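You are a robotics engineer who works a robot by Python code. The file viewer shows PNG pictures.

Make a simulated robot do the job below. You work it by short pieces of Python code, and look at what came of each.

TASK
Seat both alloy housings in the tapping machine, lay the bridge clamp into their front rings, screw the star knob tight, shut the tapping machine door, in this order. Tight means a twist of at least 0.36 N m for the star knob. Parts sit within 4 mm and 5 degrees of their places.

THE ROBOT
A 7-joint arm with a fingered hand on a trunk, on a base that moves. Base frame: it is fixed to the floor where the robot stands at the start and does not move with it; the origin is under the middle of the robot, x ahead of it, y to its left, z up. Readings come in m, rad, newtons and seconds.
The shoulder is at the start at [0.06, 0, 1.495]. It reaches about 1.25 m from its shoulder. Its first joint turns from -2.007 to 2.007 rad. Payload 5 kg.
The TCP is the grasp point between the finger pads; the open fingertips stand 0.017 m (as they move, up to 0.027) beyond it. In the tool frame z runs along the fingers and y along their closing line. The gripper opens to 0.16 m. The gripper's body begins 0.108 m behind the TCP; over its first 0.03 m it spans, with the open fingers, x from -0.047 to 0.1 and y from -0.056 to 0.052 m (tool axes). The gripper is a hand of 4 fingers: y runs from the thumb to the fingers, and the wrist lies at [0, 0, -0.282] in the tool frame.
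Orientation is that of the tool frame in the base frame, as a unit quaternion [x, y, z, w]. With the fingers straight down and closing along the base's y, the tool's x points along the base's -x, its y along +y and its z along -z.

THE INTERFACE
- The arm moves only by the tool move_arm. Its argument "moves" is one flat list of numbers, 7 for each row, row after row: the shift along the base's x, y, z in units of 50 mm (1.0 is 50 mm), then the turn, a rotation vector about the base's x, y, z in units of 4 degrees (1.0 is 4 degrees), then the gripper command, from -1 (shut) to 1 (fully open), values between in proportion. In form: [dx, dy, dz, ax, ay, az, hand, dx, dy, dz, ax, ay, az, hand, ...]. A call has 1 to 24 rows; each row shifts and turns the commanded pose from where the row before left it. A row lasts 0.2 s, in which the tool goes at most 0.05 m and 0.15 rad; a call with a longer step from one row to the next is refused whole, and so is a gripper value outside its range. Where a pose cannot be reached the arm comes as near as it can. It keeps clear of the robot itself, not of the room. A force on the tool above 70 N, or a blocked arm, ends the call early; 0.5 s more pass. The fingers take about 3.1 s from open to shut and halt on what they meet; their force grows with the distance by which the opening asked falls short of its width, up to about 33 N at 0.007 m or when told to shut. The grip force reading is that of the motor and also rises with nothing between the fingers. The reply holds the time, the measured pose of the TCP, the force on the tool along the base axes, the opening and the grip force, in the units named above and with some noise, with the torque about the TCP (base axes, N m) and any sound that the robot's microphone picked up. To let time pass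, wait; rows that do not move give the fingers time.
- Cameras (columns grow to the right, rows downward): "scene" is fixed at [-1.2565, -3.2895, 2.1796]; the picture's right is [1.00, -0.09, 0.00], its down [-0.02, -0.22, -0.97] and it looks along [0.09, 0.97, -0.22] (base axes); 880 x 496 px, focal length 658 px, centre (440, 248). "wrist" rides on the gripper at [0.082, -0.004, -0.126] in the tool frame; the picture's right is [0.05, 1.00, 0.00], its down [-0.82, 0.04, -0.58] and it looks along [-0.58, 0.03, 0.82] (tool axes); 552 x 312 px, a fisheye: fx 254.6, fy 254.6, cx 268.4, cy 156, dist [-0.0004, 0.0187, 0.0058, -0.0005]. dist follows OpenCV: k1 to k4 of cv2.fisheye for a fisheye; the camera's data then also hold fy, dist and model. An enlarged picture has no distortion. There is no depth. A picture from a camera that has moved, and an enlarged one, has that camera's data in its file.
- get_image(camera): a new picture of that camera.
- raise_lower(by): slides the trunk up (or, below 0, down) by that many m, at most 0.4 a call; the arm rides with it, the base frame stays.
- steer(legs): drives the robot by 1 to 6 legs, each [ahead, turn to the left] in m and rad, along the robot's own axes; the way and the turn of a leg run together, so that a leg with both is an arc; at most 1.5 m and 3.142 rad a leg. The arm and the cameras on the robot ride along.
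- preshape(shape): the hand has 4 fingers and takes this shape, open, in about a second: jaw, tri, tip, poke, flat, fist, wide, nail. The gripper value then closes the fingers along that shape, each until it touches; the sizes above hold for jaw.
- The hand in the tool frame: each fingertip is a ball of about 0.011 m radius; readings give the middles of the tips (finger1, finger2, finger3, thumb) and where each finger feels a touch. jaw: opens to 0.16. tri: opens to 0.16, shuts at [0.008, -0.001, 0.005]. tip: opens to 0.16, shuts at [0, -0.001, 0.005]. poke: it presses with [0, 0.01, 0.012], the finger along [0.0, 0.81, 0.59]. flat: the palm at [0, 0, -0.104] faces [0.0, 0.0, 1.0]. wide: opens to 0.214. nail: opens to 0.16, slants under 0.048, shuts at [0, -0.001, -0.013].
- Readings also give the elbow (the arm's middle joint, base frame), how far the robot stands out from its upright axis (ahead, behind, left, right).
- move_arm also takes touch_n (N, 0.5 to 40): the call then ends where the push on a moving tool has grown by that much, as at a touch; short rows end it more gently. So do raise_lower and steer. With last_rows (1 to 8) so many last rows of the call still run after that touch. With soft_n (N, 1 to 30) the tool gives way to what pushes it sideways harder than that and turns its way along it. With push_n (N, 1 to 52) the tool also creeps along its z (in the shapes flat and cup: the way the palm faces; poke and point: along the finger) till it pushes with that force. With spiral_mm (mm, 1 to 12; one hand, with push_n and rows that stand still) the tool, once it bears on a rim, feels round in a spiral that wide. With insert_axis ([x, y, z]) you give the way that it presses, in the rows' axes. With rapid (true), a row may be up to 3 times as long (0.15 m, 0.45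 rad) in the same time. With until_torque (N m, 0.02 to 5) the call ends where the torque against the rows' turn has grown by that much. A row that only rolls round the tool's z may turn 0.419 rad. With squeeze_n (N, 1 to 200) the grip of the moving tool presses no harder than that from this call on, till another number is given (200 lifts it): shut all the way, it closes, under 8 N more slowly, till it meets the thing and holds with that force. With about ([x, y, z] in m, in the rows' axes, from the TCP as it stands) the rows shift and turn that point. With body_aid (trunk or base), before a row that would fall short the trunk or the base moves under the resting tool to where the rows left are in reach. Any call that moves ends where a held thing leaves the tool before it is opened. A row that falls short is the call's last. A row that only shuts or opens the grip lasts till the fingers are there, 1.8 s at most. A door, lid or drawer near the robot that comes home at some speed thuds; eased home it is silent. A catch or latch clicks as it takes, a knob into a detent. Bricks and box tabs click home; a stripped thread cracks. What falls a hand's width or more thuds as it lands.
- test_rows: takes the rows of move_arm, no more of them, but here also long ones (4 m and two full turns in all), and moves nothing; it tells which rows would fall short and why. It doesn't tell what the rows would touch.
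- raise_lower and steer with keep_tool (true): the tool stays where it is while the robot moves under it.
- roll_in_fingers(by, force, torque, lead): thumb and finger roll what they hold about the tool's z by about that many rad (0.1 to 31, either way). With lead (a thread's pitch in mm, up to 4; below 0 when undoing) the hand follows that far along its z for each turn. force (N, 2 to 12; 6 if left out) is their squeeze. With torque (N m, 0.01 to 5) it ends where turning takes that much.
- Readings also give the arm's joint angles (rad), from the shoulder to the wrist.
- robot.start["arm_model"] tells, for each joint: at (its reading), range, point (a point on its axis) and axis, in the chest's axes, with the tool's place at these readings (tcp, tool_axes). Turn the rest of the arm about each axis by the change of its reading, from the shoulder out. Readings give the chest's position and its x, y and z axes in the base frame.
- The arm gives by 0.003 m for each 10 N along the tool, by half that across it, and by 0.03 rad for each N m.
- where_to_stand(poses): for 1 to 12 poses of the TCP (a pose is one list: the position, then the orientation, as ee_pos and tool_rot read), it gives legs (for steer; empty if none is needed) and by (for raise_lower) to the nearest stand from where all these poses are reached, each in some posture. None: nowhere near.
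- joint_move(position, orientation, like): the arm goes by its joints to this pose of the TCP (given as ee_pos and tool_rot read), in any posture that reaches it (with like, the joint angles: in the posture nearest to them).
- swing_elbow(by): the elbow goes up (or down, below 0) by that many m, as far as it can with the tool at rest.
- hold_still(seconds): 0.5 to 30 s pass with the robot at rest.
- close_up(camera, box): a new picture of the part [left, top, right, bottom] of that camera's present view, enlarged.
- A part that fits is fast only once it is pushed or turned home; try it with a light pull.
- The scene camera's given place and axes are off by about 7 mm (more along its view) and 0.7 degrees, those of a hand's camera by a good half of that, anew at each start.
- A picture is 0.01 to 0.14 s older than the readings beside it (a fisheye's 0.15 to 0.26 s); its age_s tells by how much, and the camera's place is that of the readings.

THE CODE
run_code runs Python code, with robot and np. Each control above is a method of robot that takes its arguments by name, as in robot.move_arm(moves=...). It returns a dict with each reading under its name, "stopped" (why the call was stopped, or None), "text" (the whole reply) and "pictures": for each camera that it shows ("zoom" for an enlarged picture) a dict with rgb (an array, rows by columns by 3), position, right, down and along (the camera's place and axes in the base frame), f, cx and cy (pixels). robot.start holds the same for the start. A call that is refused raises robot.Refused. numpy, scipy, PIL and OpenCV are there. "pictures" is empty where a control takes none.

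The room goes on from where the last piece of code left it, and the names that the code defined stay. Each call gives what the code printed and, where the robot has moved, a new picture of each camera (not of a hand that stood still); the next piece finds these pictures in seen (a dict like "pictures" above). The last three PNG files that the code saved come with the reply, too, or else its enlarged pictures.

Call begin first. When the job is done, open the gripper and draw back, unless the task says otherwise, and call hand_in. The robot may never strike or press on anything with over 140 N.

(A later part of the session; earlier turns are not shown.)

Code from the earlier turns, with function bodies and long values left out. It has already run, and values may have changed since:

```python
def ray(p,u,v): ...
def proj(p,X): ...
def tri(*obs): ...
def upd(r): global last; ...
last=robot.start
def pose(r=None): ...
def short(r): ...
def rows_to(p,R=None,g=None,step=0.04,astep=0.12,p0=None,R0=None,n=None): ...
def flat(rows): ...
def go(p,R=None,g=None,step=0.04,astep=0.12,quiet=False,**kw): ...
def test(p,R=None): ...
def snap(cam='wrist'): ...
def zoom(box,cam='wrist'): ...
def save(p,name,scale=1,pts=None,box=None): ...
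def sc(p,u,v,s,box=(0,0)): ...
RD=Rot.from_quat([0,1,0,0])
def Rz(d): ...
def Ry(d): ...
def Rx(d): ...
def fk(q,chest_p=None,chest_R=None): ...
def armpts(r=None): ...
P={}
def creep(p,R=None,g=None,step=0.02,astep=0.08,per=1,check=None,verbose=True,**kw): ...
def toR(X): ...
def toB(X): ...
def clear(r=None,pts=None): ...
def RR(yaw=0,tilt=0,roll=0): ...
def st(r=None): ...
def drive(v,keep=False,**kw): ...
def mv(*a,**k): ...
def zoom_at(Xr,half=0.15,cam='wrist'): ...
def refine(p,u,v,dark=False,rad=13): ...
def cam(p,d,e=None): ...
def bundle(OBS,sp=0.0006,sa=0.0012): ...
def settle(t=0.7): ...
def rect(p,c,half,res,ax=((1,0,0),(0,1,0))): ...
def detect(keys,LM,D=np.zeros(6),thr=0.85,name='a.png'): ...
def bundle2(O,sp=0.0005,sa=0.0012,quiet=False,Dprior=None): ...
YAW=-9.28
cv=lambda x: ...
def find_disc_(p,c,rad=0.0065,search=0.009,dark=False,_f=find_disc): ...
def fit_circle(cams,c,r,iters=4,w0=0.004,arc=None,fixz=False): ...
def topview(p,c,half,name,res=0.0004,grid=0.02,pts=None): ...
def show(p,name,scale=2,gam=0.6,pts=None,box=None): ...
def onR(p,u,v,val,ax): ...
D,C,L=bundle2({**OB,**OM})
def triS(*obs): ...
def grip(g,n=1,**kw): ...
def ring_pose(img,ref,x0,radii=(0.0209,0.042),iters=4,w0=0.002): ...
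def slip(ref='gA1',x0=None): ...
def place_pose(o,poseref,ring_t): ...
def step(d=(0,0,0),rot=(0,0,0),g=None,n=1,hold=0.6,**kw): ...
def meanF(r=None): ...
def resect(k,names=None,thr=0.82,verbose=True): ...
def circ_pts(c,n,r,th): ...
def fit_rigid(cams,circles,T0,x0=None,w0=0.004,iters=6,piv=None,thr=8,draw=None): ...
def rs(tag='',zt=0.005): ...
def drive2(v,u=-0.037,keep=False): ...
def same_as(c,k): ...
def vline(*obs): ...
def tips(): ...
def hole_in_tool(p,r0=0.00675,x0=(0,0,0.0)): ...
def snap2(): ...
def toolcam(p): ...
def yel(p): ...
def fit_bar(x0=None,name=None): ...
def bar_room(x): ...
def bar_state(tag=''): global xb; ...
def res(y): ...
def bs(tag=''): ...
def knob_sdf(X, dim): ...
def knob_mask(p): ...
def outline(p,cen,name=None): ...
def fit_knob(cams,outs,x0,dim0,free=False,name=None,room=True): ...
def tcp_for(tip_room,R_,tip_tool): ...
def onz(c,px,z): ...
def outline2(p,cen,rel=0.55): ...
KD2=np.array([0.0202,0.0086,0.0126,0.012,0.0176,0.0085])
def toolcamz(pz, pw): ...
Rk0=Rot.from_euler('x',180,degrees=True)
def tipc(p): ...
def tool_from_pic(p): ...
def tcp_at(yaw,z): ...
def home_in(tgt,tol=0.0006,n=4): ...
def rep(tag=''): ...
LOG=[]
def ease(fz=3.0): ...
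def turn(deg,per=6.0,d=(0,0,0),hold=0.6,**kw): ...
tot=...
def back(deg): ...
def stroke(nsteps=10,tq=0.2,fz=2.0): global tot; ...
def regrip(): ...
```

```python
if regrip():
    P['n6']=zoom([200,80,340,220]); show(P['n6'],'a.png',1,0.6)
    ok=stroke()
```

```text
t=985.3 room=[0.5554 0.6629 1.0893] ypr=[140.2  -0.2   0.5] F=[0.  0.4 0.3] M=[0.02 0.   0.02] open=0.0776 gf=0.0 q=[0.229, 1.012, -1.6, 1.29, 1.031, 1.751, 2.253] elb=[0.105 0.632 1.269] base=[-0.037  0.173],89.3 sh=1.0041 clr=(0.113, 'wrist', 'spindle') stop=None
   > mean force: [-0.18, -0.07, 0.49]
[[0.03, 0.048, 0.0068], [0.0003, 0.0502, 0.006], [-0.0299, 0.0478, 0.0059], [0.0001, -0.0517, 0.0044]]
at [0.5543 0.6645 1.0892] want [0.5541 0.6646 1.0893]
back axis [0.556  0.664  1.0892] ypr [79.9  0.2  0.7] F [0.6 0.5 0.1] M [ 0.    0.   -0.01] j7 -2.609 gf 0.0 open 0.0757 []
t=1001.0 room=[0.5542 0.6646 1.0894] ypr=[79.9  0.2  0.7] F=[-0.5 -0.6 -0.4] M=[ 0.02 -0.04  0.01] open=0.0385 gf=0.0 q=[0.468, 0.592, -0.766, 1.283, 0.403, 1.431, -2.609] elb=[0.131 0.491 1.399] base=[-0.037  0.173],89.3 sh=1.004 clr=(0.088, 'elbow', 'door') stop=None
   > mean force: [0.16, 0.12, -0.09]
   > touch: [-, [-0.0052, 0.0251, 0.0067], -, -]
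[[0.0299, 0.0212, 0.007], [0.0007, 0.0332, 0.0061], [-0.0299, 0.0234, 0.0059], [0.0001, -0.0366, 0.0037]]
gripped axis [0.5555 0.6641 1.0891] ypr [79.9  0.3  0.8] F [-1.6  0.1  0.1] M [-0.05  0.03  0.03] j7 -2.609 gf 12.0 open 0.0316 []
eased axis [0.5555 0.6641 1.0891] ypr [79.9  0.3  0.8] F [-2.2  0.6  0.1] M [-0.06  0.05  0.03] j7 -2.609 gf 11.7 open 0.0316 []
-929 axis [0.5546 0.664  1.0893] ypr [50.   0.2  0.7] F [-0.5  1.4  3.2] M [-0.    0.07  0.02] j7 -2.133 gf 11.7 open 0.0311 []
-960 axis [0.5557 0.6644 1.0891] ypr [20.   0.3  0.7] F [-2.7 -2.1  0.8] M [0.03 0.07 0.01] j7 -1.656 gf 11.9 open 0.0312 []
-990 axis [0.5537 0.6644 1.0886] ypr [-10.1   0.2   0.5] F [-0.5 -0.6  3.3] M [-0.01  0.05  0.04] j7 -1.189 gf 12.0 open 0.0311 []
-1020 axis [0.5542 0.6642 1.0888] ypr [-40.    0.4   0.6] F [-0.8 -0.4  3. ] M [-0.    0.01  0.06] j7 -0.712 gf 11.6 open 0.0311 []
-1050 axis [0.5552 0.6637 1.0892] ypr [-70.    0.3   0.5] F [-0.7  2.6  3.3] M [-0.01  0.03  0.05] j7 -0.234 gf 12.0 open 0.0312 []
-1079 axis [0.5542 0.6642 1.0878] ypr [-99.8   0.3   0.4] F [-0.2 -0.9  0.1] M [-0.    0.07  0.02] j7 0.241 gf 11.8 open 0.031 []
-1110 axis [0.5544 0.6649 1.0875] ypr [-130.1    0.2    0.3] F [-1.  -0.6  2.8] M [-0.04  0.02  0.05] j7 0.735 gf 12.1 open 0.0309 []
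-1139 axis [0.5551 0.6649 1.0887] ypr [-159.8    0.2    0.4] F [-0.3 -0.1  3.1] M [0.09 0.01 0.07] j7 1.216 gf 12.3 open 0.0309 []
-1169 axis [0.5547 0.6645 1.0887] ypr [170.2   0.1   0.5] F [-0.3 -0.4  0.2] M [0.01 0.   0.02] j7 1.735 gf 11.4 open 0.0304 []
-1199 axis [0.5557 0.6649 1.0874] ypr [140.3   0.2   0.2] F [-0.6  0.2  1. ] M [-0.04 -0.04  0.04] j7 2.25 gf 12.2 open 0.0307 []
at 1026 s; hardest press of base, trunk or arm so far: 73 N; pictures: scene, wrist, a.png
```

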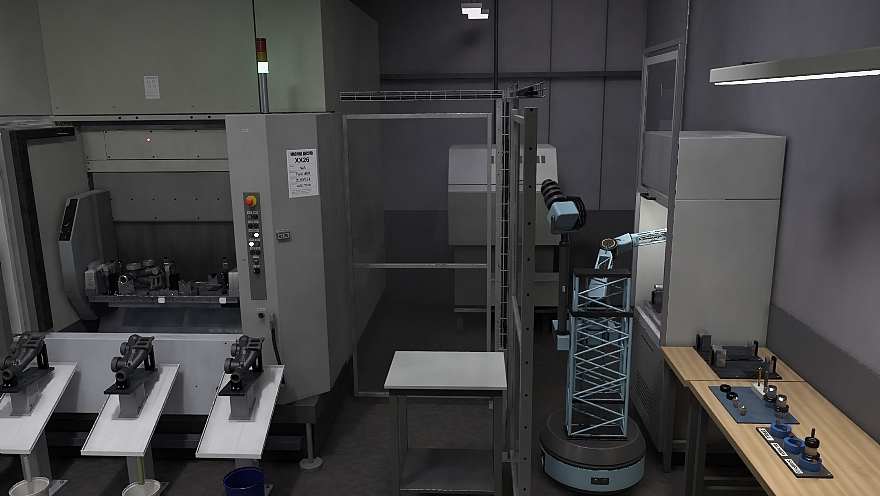

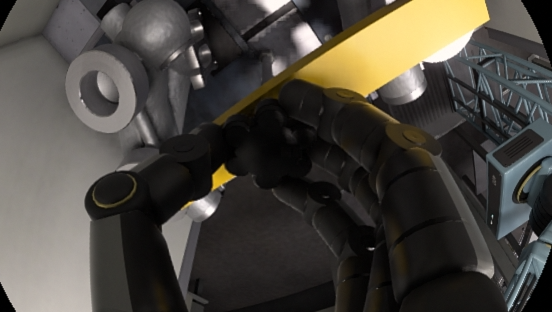

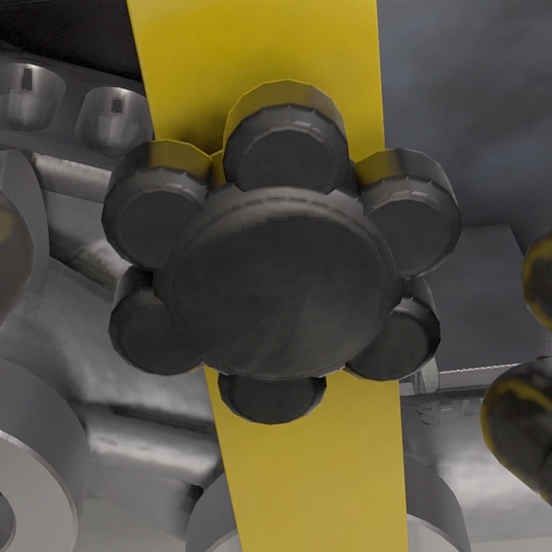

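```python
if regrip():
    P['n7']=zoom([200,80,340,220]); show(P['n7'],'a.png',1,0.6)
    ok=stroke(tq=0.15)
```

```text
t=1029.1 room=[0.5546 0.6637 1.0871] ypr=[140.3   0.1   0.2] F=[-0.  -0.4  0.2] M=[ 0.02 -0.02  0.01] open=0.0777 gf=0.0 q=[0.223, 1.016, -1.607, 1.295, 1.035, 1.745, 2.251] elb=[0.104 0.633 1.269] base=[-0.037  0.173],89.3 sh=1.0031 clr=(0.115, 'wrist', 'spindle') stop=None
   > mean force: [-0.06, -0.16, 0.4]
[[0.0292, 0.0482, 0.0055], [-0.0001, 0.049, 0.0057], [-0.0306, 0.0475, 0.006], [0.0003, -0.053, 0.0039]]
at [0.5548 0.6637 1.0872] want [0.5541 0.6646 1.0879]
back axis [0.5566 0.6632 1.0872] ypr [80.2 -0.1  0.7] F [ 0.1 -0.2 -0.6] M [ 0.    0.   -0.03] j7 -2.615 gf 0.1 open 0.0765 []
t=1046.2 room=[0.5548 0.6638 1.0869] ypr=[80.1  0.   0.6] F=[-0.5  0.   0.3] M=[0.01 0.01 0.03] open=0.0412 gf=0.0 q=[0.471, 0.588, -0.761, 1.29, 0.403, 1.424, -2.615] elb=[0.131 0.489 1.403] base=[-0.037  0.173],89.3 sh=1.0045 clr=(0.088, 'elbow', 'door') stop=None
   > mean force: [0.18, -0.05, -0.1]
   > touch: [-, [0.0036, 0.025, 0.0057], -, [0.006, -0.0259, 0.0039]]
[[0.0297, 0.024, 0.0062], [0.0, 0.0336, 0.0055], [-0.0305, 0.0234, 0.0064], [0.0002, -0.0366, 0.0039]]
gripped axis [0.5558 0.6636 1.0866] ypr [80.1  0.   0.7] F [-1.3  0.4 -0.2] M [-0.01  0.04  0.02] j7 -2.615 gf 12.2 open 0.0299 []
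eased axis [0.5558 0.6636 1.0866] ypr [80.1  0.   0.7] F [-1.3  0.5 -0.4] M [0.   0.05 0.03] j7 -2.615 gf 11.9 open 0.03 []
-1229 axis [0.5556 0.6634 1.0863] ypr [50.1  0.2  0.7] F [-4.7 -0.3  1.9] M [-0.02  0.1   0.08] j7 -2.136 gf 12.1 open 0.03 []
-1259 axis [0.5537 0.6639 1.086 ] ypr [20.5  0.2  0.4] F [-4.6 -2.6 -0. ] M [-0.04  0.04  0.02] j7 -1.663 gf 12.0 open 0.0308 []
-1289 axis [0.5534 0.6639 1.0858] ypr [-9.9  0.1  0.5] F [-4.   0.   1.4] M [-0.01  0.01  0.04] j7 -1.19 gf 12.4 open 0.031 []
-1319 axis [0.554  0.6626 1.0862] ypr [-39.8  -0.1   0.4] F [-0.4  0.5  0.4] M [-0.02 -0.01  0.08] j7 -0.712 gf 12.5 open 0.0311 []
-1349 axis [0.5551 0.664  1.0869] ypr [-69.8   0.1   0.5] F [-1.3  3.2  2.7] M [-0.01  0.01  0.03] j7 -0.239 gf 11.7 open 0.0312 []
-1379 axis [0.554  0.6656 1.0871] ypr [-99.5   0.2   0.3] F [-3.   2.2  0.2] M [0.   0.   0.06] j7 0.234 gf 12.4 open 0.0315 []
-1409 axis [0.5541 0.6643 1.0859] ypr [-129.9    0.4    0.5] F [2.  3.8 2.6] M [ 0.04 -0.01  0.07] j7 0.726 gf 11.7 open 0.0314 []
-1439 axis [0.5545 0.6645 1.0856] ypr [-160.1    0.1    0.2] F [2.6 1.3 3. ] M [-0.02 -0.05  0.06] j7 1.216 gf 12.7 open 0.0313 []
-1469 axis [0.5552 0.6643 1.0853] ypr [169.9   0.1   0.5] F [ 0.4 -0.1  3.1] M [-0.04  0.02  0.1 ] j7 1.735 gf 12.1 open 0.0308 []
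-1499 axis [0.5554 0.6639 1.0851] ypr [140.1   0.1   0.7] F [-0.5  0.4  2.6] M [ 0.01 -0.03  0.05] j7 2.255 gf 12.1 open 0.0308 []
at 1072 s; hardest press of base, trunk or arm so far: 73 N; pictures: scene, wrist, a.png
```

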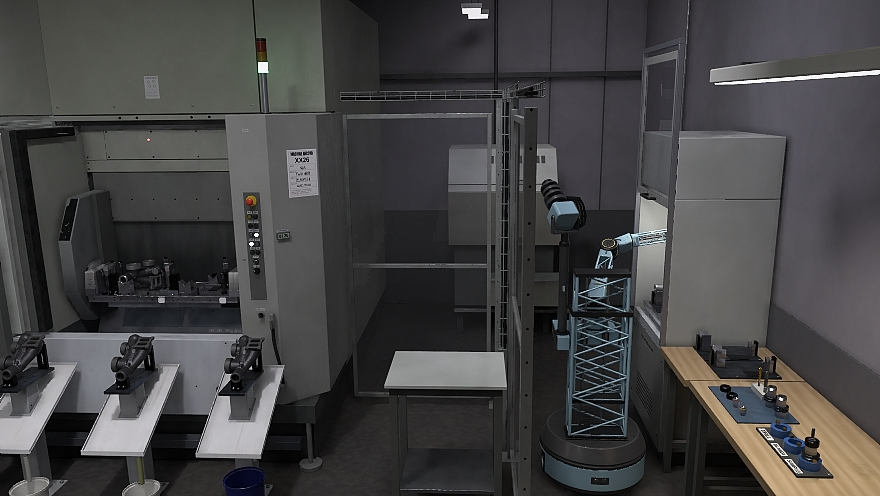

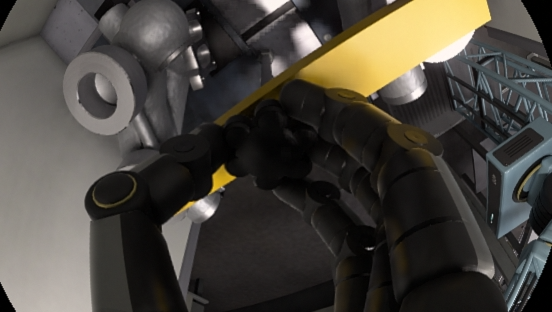

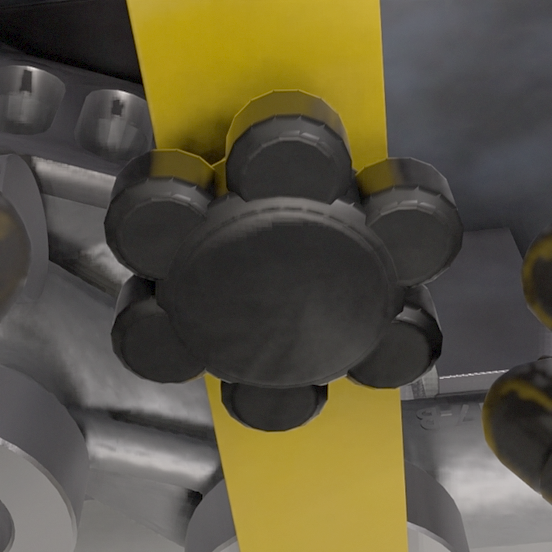

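```python
def regrip(z=None):
    step(ease(0.0)); grip(-0.05,2); settle(0.5)
    if not back(300): return False
    if z is None: z=1.0937+tot/360*0.00185
    y=(Rz(-YAW)*pose()[1]*RD.inv()).as_euler('ZYX',degrees=True)[0]
    home_in(tcp_at(y,z),tol=0.0007,n=3); rep('back'); return True
if regrip():
    P['n8']=zoom([200,80,340,220]); show(P['n8'],'a.png',1,0.6)
    ok=stroke(tq=0.15)
```

```text
t=1074.7 room=[0.553  0.6649 1.0852] ypr=[140.3   0.1   0.7] F=[ 0.9 -1.3  0.4] M=[ 0.01 -0.01 -0.01] open=0.0782 gf=0.0 q=[0.223, 1.018, -1.6, 1.293, 1.031, 1.747, 2.255] elb=[0.102 0.634 1.269] base=[-0.037  0.173],89.3 sh=1.0042 clr=(0.112, 'wrist', 'spindle') stop=None
   > mean force: [0.51, -0.76, 0.3]
[[0.0293, 0.048, 0.0069], [-0.0001, 0.0487, 0.0056], [-0.0301, 0.0493, 0.0061], [0.0003, -0.0533, 0.0038]]
at [0.5537 0.6649 1.0857] want [0.5541 0.6646 1.086 ]
back axis [0.5555 0.6644 1.0857] ypr [80.2  0.1  0.6] F [-0.  -0.1 -0.2] M [-0.01 -0.02 -0.01] j7 -2.606 gf 0.0 open 0.0763 []
t=1090.1 room=[0.554  0.665  1.0863] ypr=[80.2  0.2  0.7] F=[1.3 0.7 0.2] M=[-0.    0.02 -0.01] open=0.0403 gf=0.0 q=[0.48, 0.585, -0.745, 1.29, 0.393, 1.421, -2.606] elb=[0.133 0.484 1.4  ] base=[-0.037  0.173],89.3 sh=1.0038 clr=(0.088, 'elbow', 'door') stop=None
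   > mean force: [0.23, 0.08, 0.05]
   > touch: [-, -, -, [0.004, -0.025, 0.004]]
[[0.0299, 0.0242, 0.0053], [-0.0005, 0.0348, 0.0063], [-0.0292, 0.0237, 0.0063], [-0.0005, -0.0354, 0.0045]]
gripped axis [0.5555 0.6648 1.0859] ypr [80.2  0.2  0.7] F [-0.4  0.1 -0. ] M [0.01 0.04 0.06] j7 -2.608 gf 12.3 open 0.0325 []
eased axis [0.5555 0.6648 1.0859] ypr [80.2  0.2  0.7] F [-0.8  0.1  0.2] M [0.08 0.06 0.07] j7 -2.608 gf 11.8 open 0.0325 []
-1529 axis [0.5554 0.6625 1.0848] ypr [50.4  0.2  0.4] F [-1.5 -0.8 -0. ] M [0.06 0.06 0.05] j7 -2.133 gf 12.0 open 0.0325 []
-1559 axis [0.5548 0.6623 1.0847] ypr [20.2  0.3  0.7] F [-3.  -0.2  0.4] M [0.02 0.03 0.03] j7 -1.655 gf 12.1 open 0.0324 []
-1589 axis [0.554  0.664  1.0855] ypr [-10.1   0.2   0.5] F [-4.1 -1.3  0.3] M [ 0.02 -0.03  0.06] j7 -1.173 gf 11.0 open 0.0324 []
-1619 axis [0.5537 0.6643 1.0852] ypr [-39.9   0.1   0.6] F [-3.9  2.1  2.2] M [-0.    0.01  0.04] j7 -0.698 gf 11.9 open 0.0324 []
-1649 axis [0.5541 0.6644 1.0846] ypr [-70.    0.3   0.4] F [-1.4  2.5  0.3] M [-0.01 -0.    0.04] j7 -0.229 gf 11.9 open 0.0321 []
-1679 axis [0.5541 0.6648 1.0846] ypr [-100.1    0.3    0.4] F [-0.6  0.8  3.3] M [0.08 0.02 0.06] j7 0.251 gf 12.0 open 0.031 []
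-1709 axis [0.5537 0.6647 1.0845] ypr [-129.8    0.2    0.3] F [2.4 3.9 3. ] M [0.09 0.   0.03] j7 0.737 gf 12.0 open 0.0309 []
-1739 axis [0.5542 0.6649 1.0843] ypr [-159.9    0.3    0.1] F [-0.4  1.   3. ] M [ 0.   -0.02  0.06] j7 1.222 gf 12.2 open 0.0309 []
-1769 axis [0.555  0.6651 1.0845] ypr [170.3   0.3   0.4] F [2.3 0.8 3.6] M [-0.02 -0.    0.03] j7 1.714 gf 12.5 open 0.0309 []
-1799 axis [0.5549 0.665  1.084 ] ypr [140.3   0.4   0.6] F [2.9 0.8 1. ] M [-0.04  0.01  0.05] j7 2.255 gf 12.3 open 0.0309 []
at 1115 s; hardest press of base, trunk or arm so far: 73 N; pictures: scene, wrist, a.png
```

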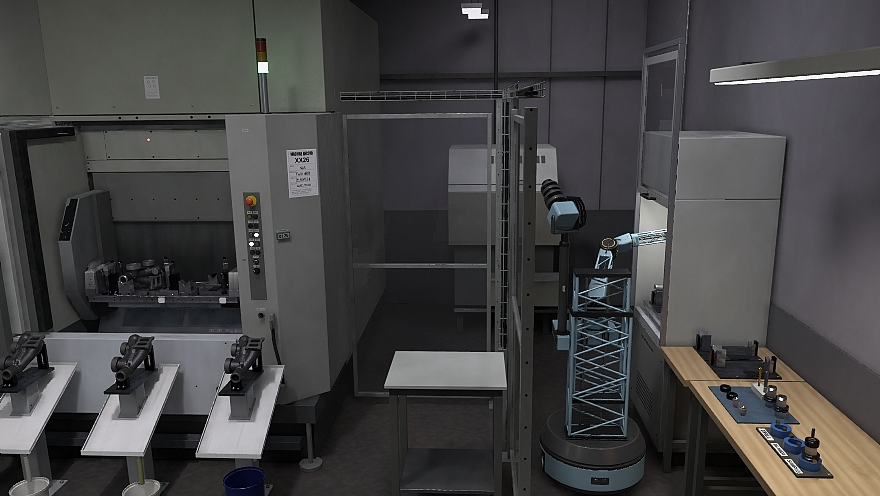

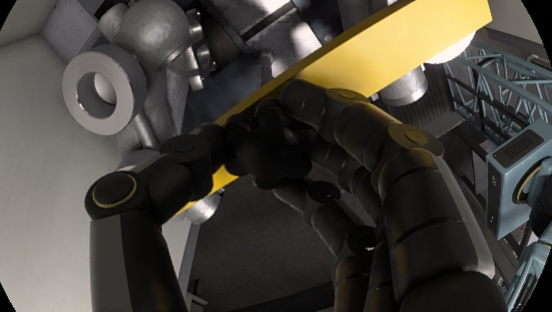

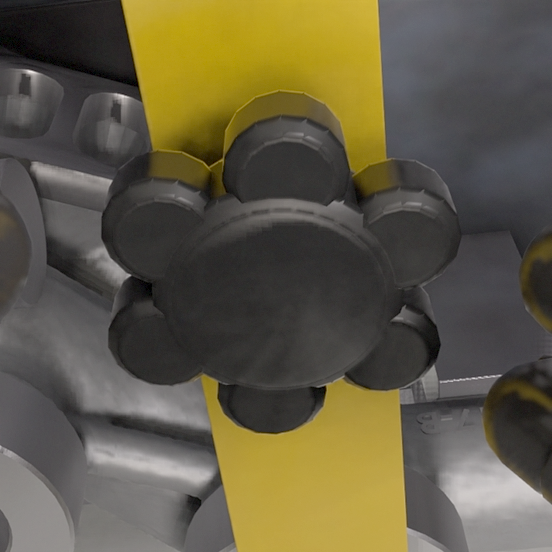

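```python
step(ease(0.0)); grip(-0.05,2); settle(0.5)
back(240); rep()
r=mv(tcp_at(20,1.13),RR(20),step=0.01)
r=mv([0.47,0.664,1.125],RR(0),step=0.02); settle()
KM=np.array([0.5558,0.6641,1.068])
P['g1']=zoom_at(KM,0.04); show(cam(P['g1'],D),'a.png',2,0.6)
st()
```

```text
t=1118.5 room=[0.5537 0.6639 1.0838] ypr=[140.3   0.4   0.6] F=[-0.8  0.2  0.7] M=[-0.    0.01  0.01] open=0.0774 gf=0.0 q=[0.222, 1.009, -1.592, 1.297, 1.021, 1.733, 2.255] elb=[0.103 0.634 1.268] base=[-0.037  0.173],89.3 sh=1.0032 clr=(0.115, 'wrist', 'spindle') stop=None
   > mean force: [0.15, -0.04, 0.23]
[[0.0299, 0.0478, 0.0064], [0.0003, 0.0491, 0.0065], [-0.0303, 0.0471, 0.0073], [0.0, -0.0525, 0.0031]]
 axis [0.5546 0.6639 1.0844] ypr [20.3  0.2  0.4] F [-0.3  0.2 -0.2] M [ 0.01 -0.02  0.04] j7 -1.578 gf 0.0 open 0.0758 []
t=1129.6 room=[0.5555 0.6684 1.1296] ypr=[19.7 -0.5  0.3] F=[-0.7  0.3 -0.7] M=[ 0.   -0.02 -0.01] open=0.0758 gf=0.1 q=[0.469, 0.579, -0.784, 1.215, 0.403, 1.492, -1.546] elb=[0.128 0.484 1.398] base=[-0.037  0.173],89.3 sh=1.0031 clr=(0.074, 'elbow', 'door') stop=None
t=1131.6 room=[0.4707 0.6618 1.1241] ypr=[-0.   0.3 -0.3] F=[-0.3  0.1  0.1] M=[-0.01 -0.    0.01] open=0.0758 gf=0.1 q=[0.239, 0.457, -0.895, 1.442, 0.354, 1.419, -1.148] elb=[0.061 0.461 1.438] base=[-0.037  0.173],89.3 sh=1.0031 clr=(0.075, 'fore', 'door') stop=None
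t=1132.3 room=[0.4707 0.6621 1.1241] ypr=[-0.   0.4 -0.3] F=[ 0.2  0.6 -0.1] M=[ 0.01 -0.02 -0.03] open=0.0758 gf=0.0 q=[0.241, 0.459, -0.895, 1.44, 0.356, 1.421, -1.15] elb=[0.061 0.461 1.438] base=[-0.037  0.173],89.3 sh=1.0031 clr=(0.075, 'fore', 'door') stop=None
   > mean force: [-0.06, 0.05, 0.2]
at 1132 s; hardest press of base, trunk or arm so far: 73 N; pictures: scene, wrist, a.png
```

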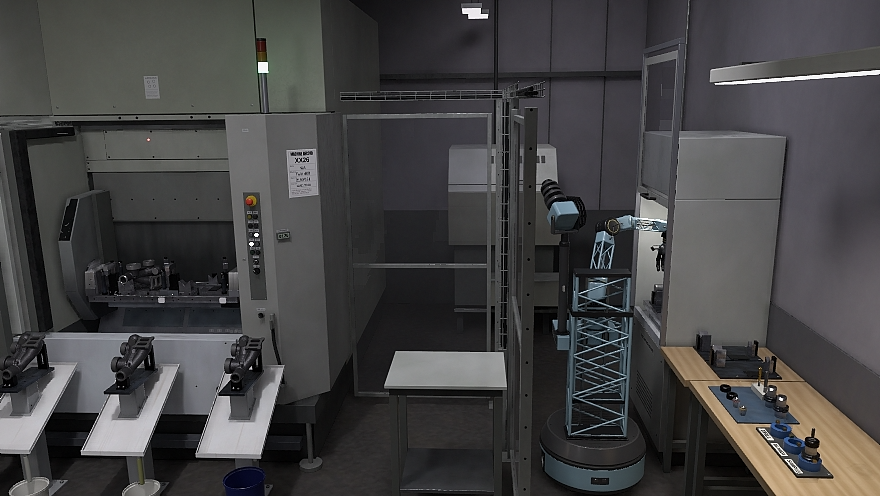

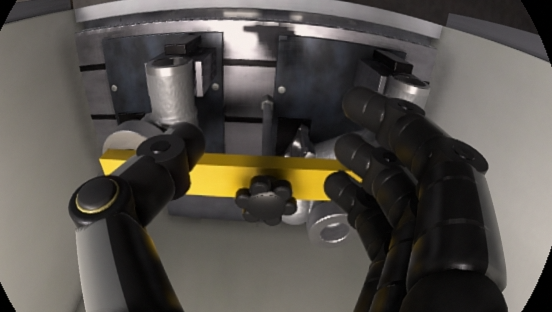

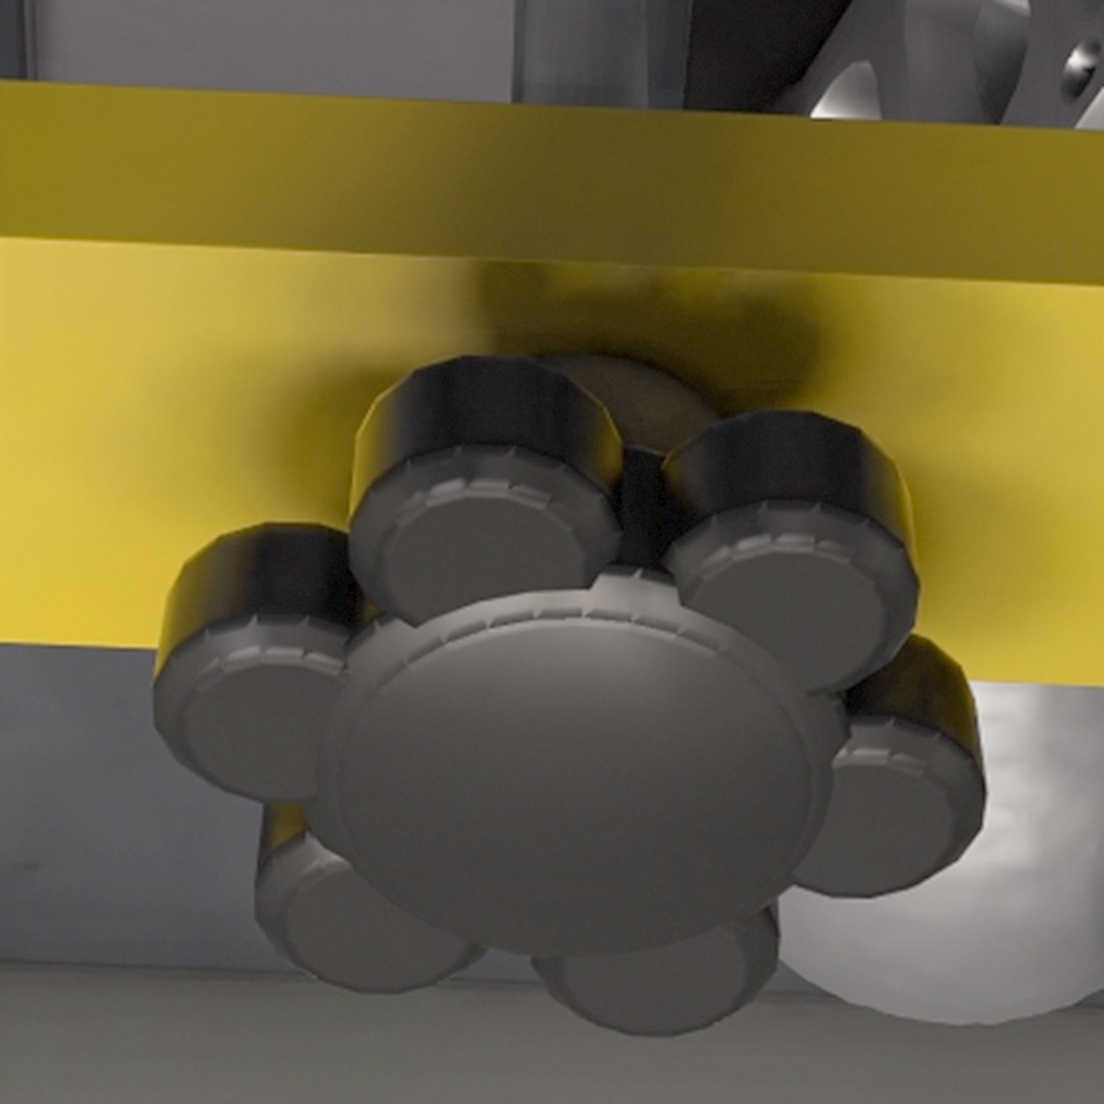

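```python
r=mv([0.38,0.664,1.07],RR(0),step=0.02); settle()
P['g2']=zoom_at(KM,0.04); show(cam(P['g2'],D),'a.png',2,0.5)
st()
```

```text
t=1134.5 room=[0.3802 0.6631 1.0696] ypr=[-0.  -0.2  0.1] F=[-0.4 -0.3  0.4] M=[0.05 0.01 0.  ] open=0.0758 gf=0.0 q=[0.005, 0.335, -0.941, 1.721, 0.288, 1.227, -1.026] elb=[0.003 0.418 1.467] base=[-0.037  0.173],89.3 sh=1.0032 clr=(0.111, 'fore', 'door') stop=None
t=1135.2 room=[0.379  0.6635 1.072 ] ypr=[-0.  -0.2  0.1] F=[-0.8 -0.1 -0.2] M=[ 0.03 -0.01  0.  ] open=0.0758 gf=0.1 q=[0.005, 0.333, -0.941, 1.721, 0.286, 1.229, -1.026] elb=[-0.001  0.419  1.467] base=[-0.037  0.173],89.3 sh=1.0032 clr=(0.111, 'fore', 'door') stop=None
   > mean force: [-0.01, -0.01, -0.28]
at 1135 s; hardest press of base, trunk or arm so far: 73 N; pictures: scene, wrist, a.png
```

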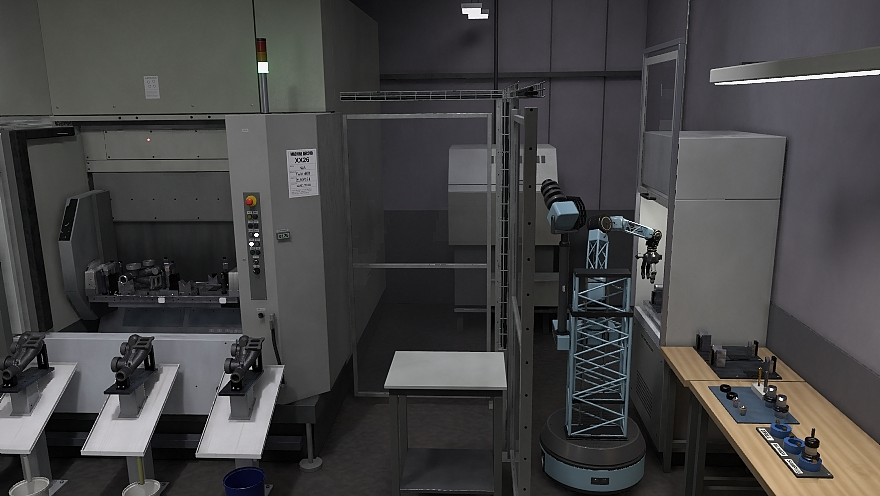

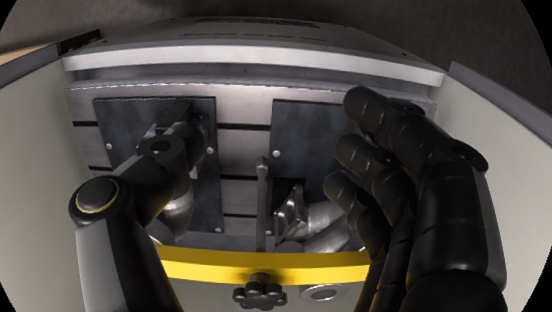

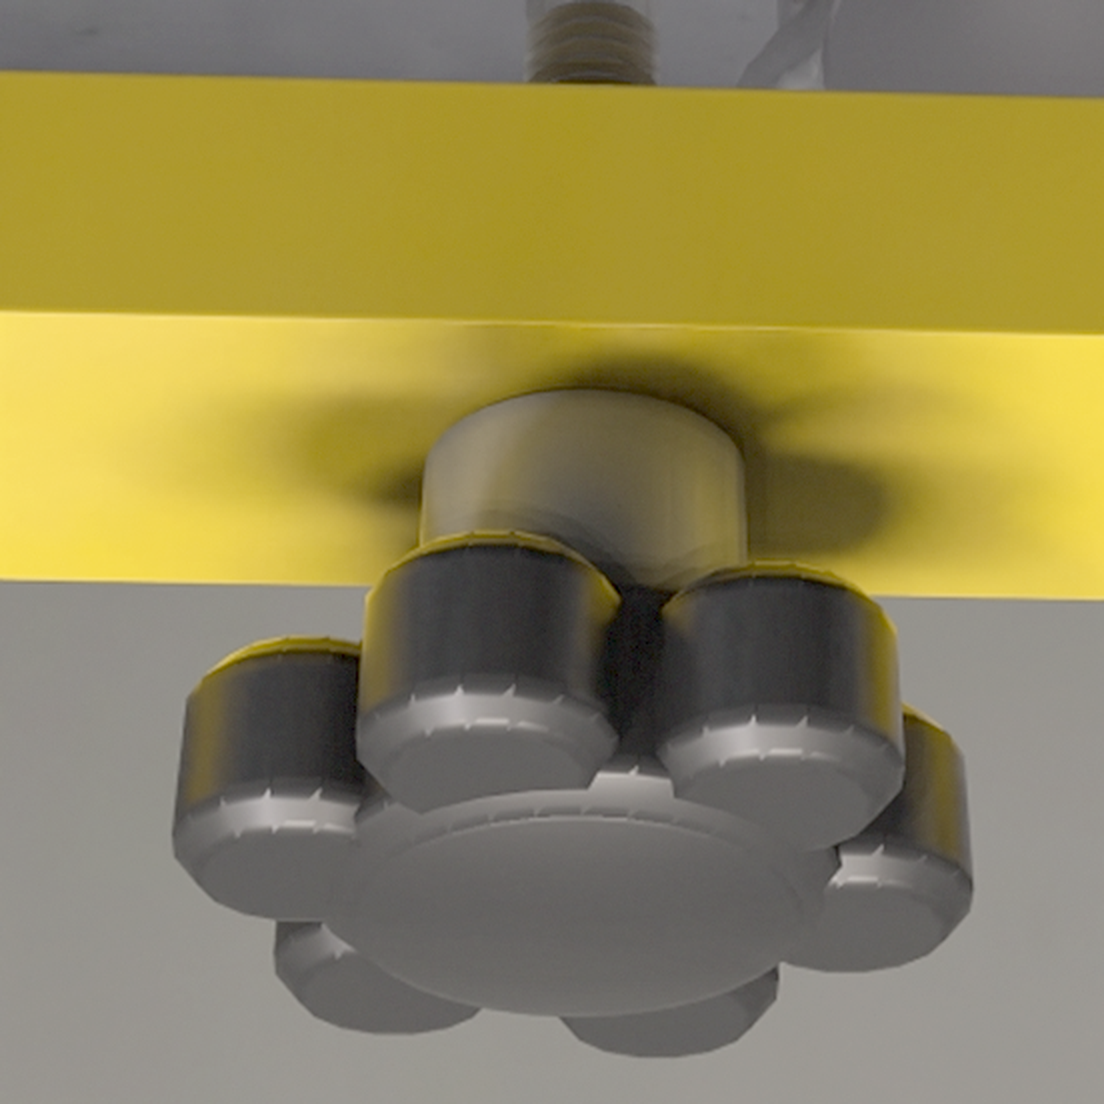

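```python
for k,(ne,fe,hb) in {'g1':((580,260),(580,667),(580,354)),'g2':((585,323),(585,589),(585,388))}.items():
    c=cam(P[k],D); a=onz(c,np.array(ne)/2,1.056); b=onz(c,np.array(fe)/2,1.056); h=onz(c,np.array(hb)/2,1.056)
    o=toR(c['position']); el=np.arctan2(o[2]-1.056,h[0]-o[0])
    print(k,a,b,h,'width',b[0]-a[0],'mid-hub',(a[0]+b[0])/2-h[0],'el',np.degrees(el))
c=cam(P['g2'],D); l=onz(c,(423/2,480/2),1.057); r_=onz(c,(745/2,480/2),1.057); print(l,r_,np.linalg.norm(l-r_)/2)
# knob pose in the tool frame in the regrip pictures
for k in ('n4','n5','n6','n7','n8'):
    t=toolcam(P[k]); 
    class _p(dict): pass
    cen=toR(tool_from_pic(P[k])[0]+tool_from_pic(P[k])[1].apply([0,-0.002,0.004]))
    o=outline2(cam(P[k],D),cen)
    print(k,end=' '); fit_knob([t],[o],(np.array([0,-0.002,0.004]),Rk0),KD2,room=False)
```

```text
g1 [0.536  0.6636 1.056 ] [0.5767 0.666  1.056 ] [0.5448 0.6641 1.056 ] width 0.04066139181973849 mid-hub 0.01159034037626916 el 50.98664845508871
g2 [0.5368 0.6638 1.056 ] [0.5769 0.6655 1.056 ] [0.546  0.6642 1.056 ] width 0.04011674943306642 mid-hub 0.010899653037853119 el 28.68187750283868
[0.5582 0.652  1.057 ] [0.5572 0.6773 1.057 ] 0.012679096427720945
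n4 centre [ 0.0005 -0.0026  0.0037] axis [ 0.0064  0.0022 -1.    ] lobe dir [ 1.     -0.0038  0.0064] dim [0.0202 0.0086 0.0126 0.012  0.0176 0.0085] med 0.00013
n5 centre [-0.0002 -0.0017  0.0033] axis [-0.0006  0.0192 -0.9998] lobe dir [ 1.     -0.0083 -0.0008] dim [0.0202 0.0086 0.0126 0.012  0.0176 0.0085] med 0.00013
n6 centre [ 0.0002 -0.0011  0.0033] axis [ 0.008   0.0204 -0.9998] lobe dir [ 0.9999 -0.0065  0.0079] dim [0.0202 0.0086 0.0126 0.012  0.0176 0.0085] med 0.00018
n7 centre [-0.0012 -0.0006  0.003 ] axis [ 0.0085  0.0192 -0.9998] lobe dir [ 1.     -0.0048  0.0084] dim [0.0202 0.0086 0.0126 0.012  0.0176 0.0085] med 0.00014
n8 centre [-0.0012 -0.0011  0.0025] axis [ 0.0106  0.0143 -0.9998] lobe dir [ 0.9999 -0.005   0.0105] dim [0.0202 0.0086 0.0126 0.012  0.0176 0.0085] med 0.00014
at 1135 s; hardest press of base, trunk or arm so far: 73 N; pictures: none, as the robot has not moved
```

```python
r=mv([0.42,0.664,1.125],RR(10),step=0.02)
if r: r=mv(tcp_at(80,1.125),RR(80,0,0),step=0.02)
settle(); st()
if r: r=mv(tcp_at(80,1.086),RR(80.2),step=0.008,touch_n=3); settle()
home_in(tcp_at(80,1.0858),tol=0.0007,n=3); rep()
P['n9']=zoom([200,80,340,220]); show(P['n9'],'a.png',1,0.6)
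def knob_tool(p):
    a,b=tool_from_pic(p); o=outline2(cam(p,D),toR(a+b.apply([0,-0.002,0.004])))
    return fit_knob([toolcam(p)],[o],(np.array([0,-0.002,0.004]),Rk0),KD2,room=False)
knob_tool(P['n9']);
```

```text
t=1136.9 room=[0.4208 0.6655 1.1234] ypr=[10.2  0.5 -0.2] F=[1.1 0.2 0.5] M=[-0.03 -0.02  0.  ] open=0.0758 gf=0.1 q=[0.134, 0.372, -0.89, 1.543, 0.291, 1.375, -1.237] elb=[0.028 0.431 1.458] base=[-0.037  0.173],89.3 sh=1.0032 clr=(0.074, 'fore', 'door') stop=None
t=1142.0 room=[0.5527 0.6658 1.125 ] ypr=[79.7 -0.1  0.3] F=[-0.3 -0.6 -0.3] M=[-0.01 -0.01  0.  ] open=0.0758 gf=0.1 q=[0.461, 0.581, -0.794, 1.227, 0.408, 1.494, -2.602] elb=[0.126 0.487 1.405] base=[-0.037  0.173],89.3 sh=1.0031 clr=(0.076, 'elbow', 'door') stop=None
t=1142.7 room=[0.5528 0.666  1.1246] ypr=[79.6 -0.1  0.2] F=[-0.5  0.5 -0.7] M=[-0.03 -0.02 -0.02] open=0.0758 gf=0.1 q=[0.461, 0.581, -0.794, 1.227, 0.407, 1.492, -2.601] elb=[0.126 0.487 1.405] base=[-0.037  0.173],89.3 sh=1.0031 clr=(0.076, 'elbow', 'door') stop=None
   > mean force: [0.02, -0.26, -0.21]
t=1145.4 room=[0.5554 0.6634 1.0865] ypr=[80.7 -0.2 -0.3] F=[ 0.6 -0.6 -0.9] M=[ 0.01  0.01 -0.03] open=0.0758 gf=0.0 q=[0.457, 0.585, -0.775, 1.304, 0.403, 1.405, -2.627] elb=[0.126 0.488 1.402] base=[-0.037  0.173],89.3 sh=1.0031 clr=(0.089, 'elbow', 'door') stop=None
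at [0.5546 0.6643 1.0854] want [0.5541 0.6646 1.0858]
 axis [0.5564 0.6638 1.0854] ypr [80.7 -0.2 -0.3] F [-0.2 -0.2 -0. ] M [-0.01 -0.05  0.  ] j7 -2.625 gf 0.0 open 0.0758 []
centre [-0.0005 -0.001   0.004 ] axis [-0.0021  0.0012 -1.    ] lobe dir [ 0.9999  0.0153 -0.002 ] dim [0.0202 0.0086 0.0126 0.012  0.0176 0.0085] med 0.00014
at 1147 s; hardest press of base, trunk or arm so far: 73 N; pictures: scene, wrist, a.png
```

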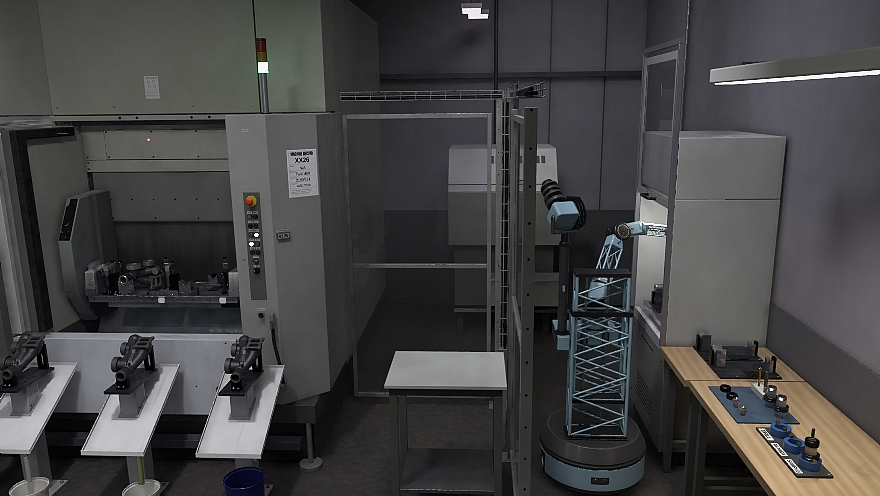

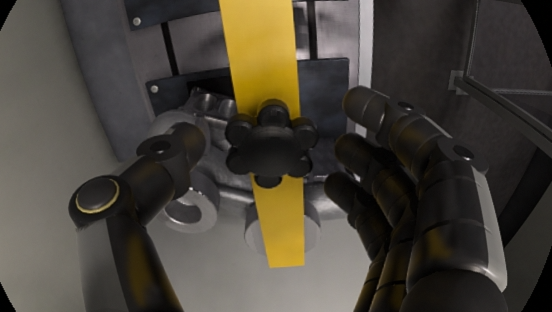

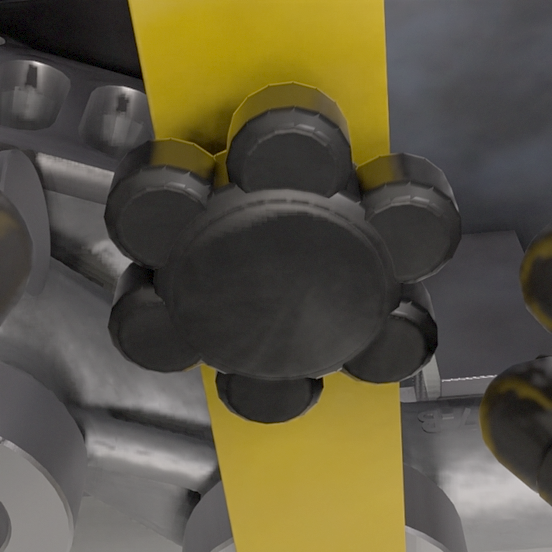

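```python
grip(-1,1,squeeze_n=20); settle(2.5); rep('gripped'); step(ease(0.0)); rep('eased')
for i in range(15):
    y0=pose()[1]
    r=turn(-20,per=2.5,d=ease(0.5)+[0,0,-0.00008],until_torque=0.15)
    tot+=np.degrees((pose()[1]*y0.inv()).as_rotvec()[2]); rep(round(tot))
    if r['stopped'] or clear()[0]<0.04 or np.abs(meanF()).max()>12 or abs(last['moment'][2])>0.17: st(); break
```

```text
t=1149.0 room=[0.5546 0.6643 1.085 ] ypr=[80.7 -0.2 -0.3] F=[ 0.9  0.8 -0.1] M=[ 0.   -0.02 -0.01] open=0.0404 gf=0.0 q=[0.456, 0.585, -0.775, 1.304, 0.403, 1.405, -2.625] elb=[0.126 0.487 1.401] base=[-0.037  0.173],89.3 sh=1.0031 clr=(0.089, 'elbow', 'door') stop=None
   > mean force: [0.25, 0.04, -0.04]
   > touch: [-, [0.0062, 0.0251, 0.0063], -, [0.0, -0.0256, 0.0036]]
[[0.0296, 0.0238, 0.0052], [0.0001, 0.0329, 0.0058], [-0.0303, 0.0207, 0.0068], [-0.0002, -0.036, 0.0036]]
gripped axis [0.5559 0.6641 1.0851] ypr [80.7 -0.3 -0. ] F [-1.3  0.5  0.1] M [0.06 0.12 0.05] j7 -2.627 gf 14.1 open 0.0301 []
eased axis [0.5559 0.6641 1.0851] ypr [80.7 -0.3 -0. ] F [-1.5  0.4 -0.2] M [0.05 0.12 0.01] j7 -2.627 gf 13.7 open 0.0301 []
   STOP stopped in row 8: the torque grew by the amount asked; the commanded pose is now the measured one ['stopped in row 8: the torque grew by the amount asked; the commanded pose is now the measured one']
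-1818 axis [0.5545 0.6633 1.085 ] ypr [61.6 -0.3  0. ] F [-0.7 -0.2  0.5] M [-0.03  0.01  0.01] j7 -2.321 gf 14.0 open 0.0301 []
t=1156.4 room=[0.553  0.6644 1.085 ] ypr=[61.6 -0.3  0. ] F=[-0.5  0.8  1.3] M=[-0.03  0.01  0.01] open=0.0301 gf=14.0 q=[0.419, 0.607, -0.846, 1.306, 0.45, 1.417, -2.321] elb=[0.124 0.5   1.398] base=[-0.037  0.173],89.3 sh=1.0048 clr=(0.093, 'elbow', 'door') stop=None
   > mean force: [-0.73, -0.1, 0.52]
   > touch: [[0.0257, 0.0058, 0.0056], [0.001, 0.0224, 0.0059], [-0.0261, 0.0054, 0.0077], [-0.0002, -0.026, 0.0036]]
at 1156 s; hardest press of base, trunk or arm so far: 73 N; pictures: scene, wrist
```

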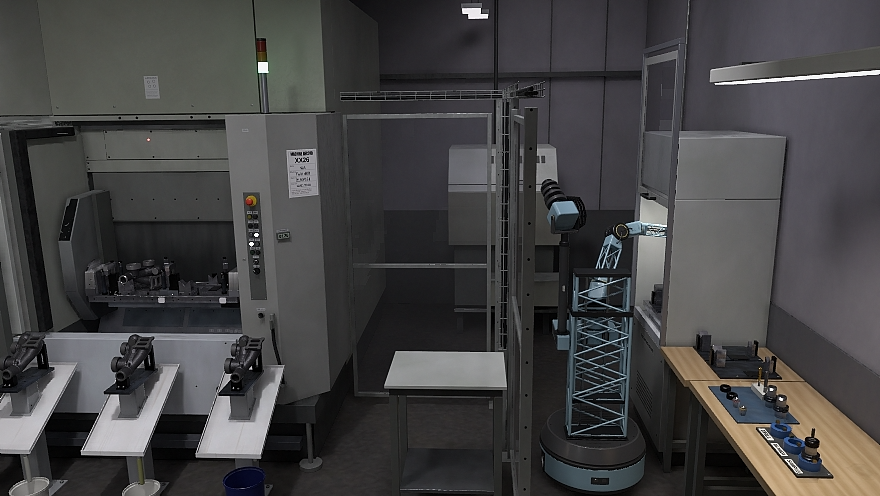

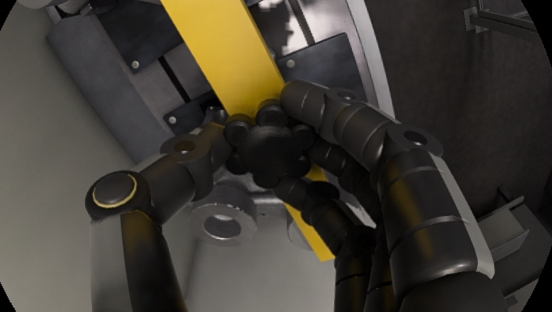

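```python
def meanM(n=4):
    ms=[]
    for i in range(n):
        settle(0.5); ms.append(toR(last['moment']))
    return np.mean(ms,0)
def yaw_now(): return (Rz(-YAW)*pose()[1]*RD.inv()).as_euler('ZYX',degrees=True)[0]
for i in range(12):
    r=turn(-2,per=1,d=ease(0.5)*0.5,hold=0); m=meanM(3)
    print(round(yaw_now(),1),'M',m.round(3),'F',meanF().round(1),'gf',last['gripper_force'],last['opening'])
    if r['stopped'] or m[2]>0.3: break
st()
```

```text
59.8 M [0.007 0.021 0.183] F [-0.5 -0.4  0.2] gf 20.4 0.0298
57.8 M [-0.007  0.104  0.217] F [-3.2 -0.6  0.1] gf 19.9 0.0299
55.8 M [-0.023  0.037  0.22 ] F [-0.4  0.2  0.2] gf 19.4 0.03
53.7 M [-0.038  0.007  0.293] F [-0.4 -0.7  0.6] gf 20.0 0.03
51.8 M [-0.028  0.006  0.253] F [ 0.1 -0.3  0.6] gf 19.8 0.03
50.1 M [-0.078  0.001  0.293] F [ 0.1 -0.1  0.2] gf 20.6 0.0302
47.8 M [-0.047  0.083  0.267] F [-1.  -0.1  0.7] gf 20.1 0.0302
46.1 M [-0.076  0.028  0.313] F [ 0.2 -0.2  0.5] gf 19.7 0.0302
t=1174.3 room=[0.5532 0.6648 1.0846] ypr=[46.1 -0.1 -0.1] F=[-0.3 -0.1  0.3] M=[-0.07  0.01  0.31] open=0.0302 gf=19.7 q=[0.394, 0.625, -0.892, 1.304, 0.475, 1.428, -2.068] elb=[0.117 0.507 1.392] base=[-0.037  0.173],89.3 sh=1.0048 clr=(0.097, 'elbow', 'door') stop=None
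   > mean force: [0.14, -0.19, 0.53]
   > touch: [[0.0264, 0.0051, 0.0054], [-0.0012, 0.0231, 0.006], [-0.0262, 0.0053, 0.0062], [0.0017, -0.0257, 0.004]]
at 1174 s; hardest press of base, trunk or arm so far: 73 N; pictures: scene, wrist
```

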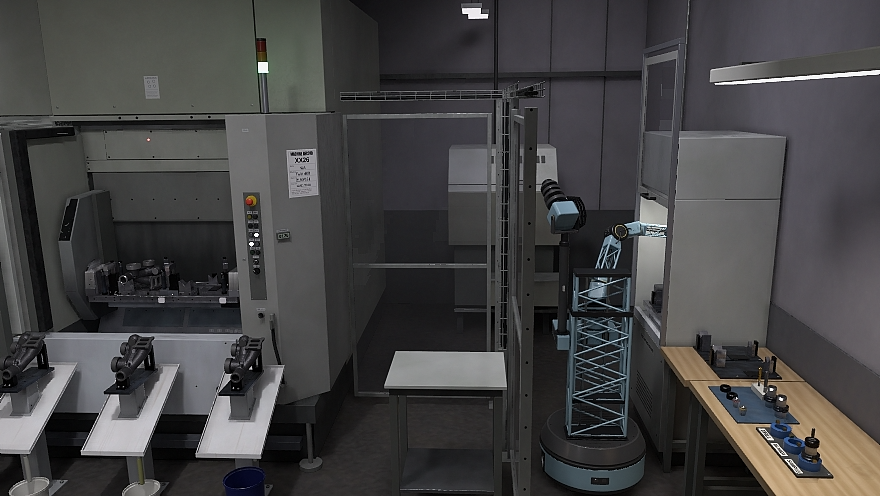

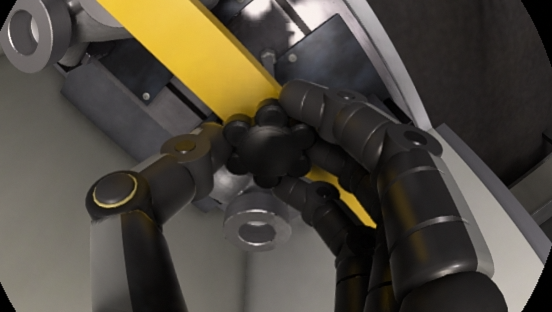

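```python
TQ=[]
for i in range(16):
    r=turn(-2,per=1,d=ease(0.5)*0.5,hold=0); m=meanM(4)
    TQ.append((yaw_now(),m[2]))
    print(round(yaw_now(),1),'M',m.round(3),'F',meanF().round(1),'gf',last['gripper_force'],last['opening'])
    if r['stopped'] or m[2]>0.51: break
st()
P['n10']=zoom([200,80,340,220]); show(P['n10'],'a.png',2,0.55)
```

```text
44.1 M [-0.094  0.035  0.32 ] F [-0.2 -0.8  0.5] gf 20.1 0.0303
41.9 M [-0.031  0.084  0.34 ] F [-2.9 -0.7  0.7] gf 19.6 0.0302
40.0 M [-0.017  0.076  0.348] F [ 0.1 -0.1  1.1] gf 19.9 0.0299
38.1 M [-0.012  0.102  0.382] F [ 0.1 -0.1  0.8] gf 20.1 0.0298
36.2 M [-0.01   0.105  0.395] F [-0.9 -0.1  0.2] gf 20.0 0.0298
34.5 M [0.006 0.041 0.432] F [-0.6 -0.   0.8] gf 19.4 0.0299
32.2 M [0.008 0.06  0.46 ] F [-0.7 -0.2  0.3] gf 19.6 0.0299
30.3 M [0.004 0.051 0.482] F [-3.4 -1.3  0.4] gf 19.8 0.0299
28.3 M [0.014 0.005 0.49 ] F [-0.6 -0.3  0.3] gf 20.1 0.0299
26.4 M [-0.015  0.063  0.535] F [-0.1  0.2  0.3] gf 19.9 0.0299
t=1201.3 room=[0.5533 0.6665 1.0844] ypr=[26.4 -0.3 -0.2] F=[ 0.1 -0.3 -0.9] M=[-0.03  0.05  0.55] open=0.0299 gf=19.9 q=[0.36, 0.653, -0.967, 1.306, 0.525, 1.44, -1.758] elb=[0.114 0.519 1.386] base=[-0.037  0.173],89.3 sh=1.0065 clr=(0.102, 'elbow', 'door') stop=None
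   > mean force: [-0.02, 0.22, 0.33]
   > touch: [[0.0255, 0.0048, 0.0072], [-0.0034, 0.0243, 0.006], [-0.0264, 0.0063, 0.0057], [0.0031, -0.0255, 0.0034]]
at 1201 s; hardest press of base, trunk or arm so far: 73 N; pictures: scene, wrist, a.png
```

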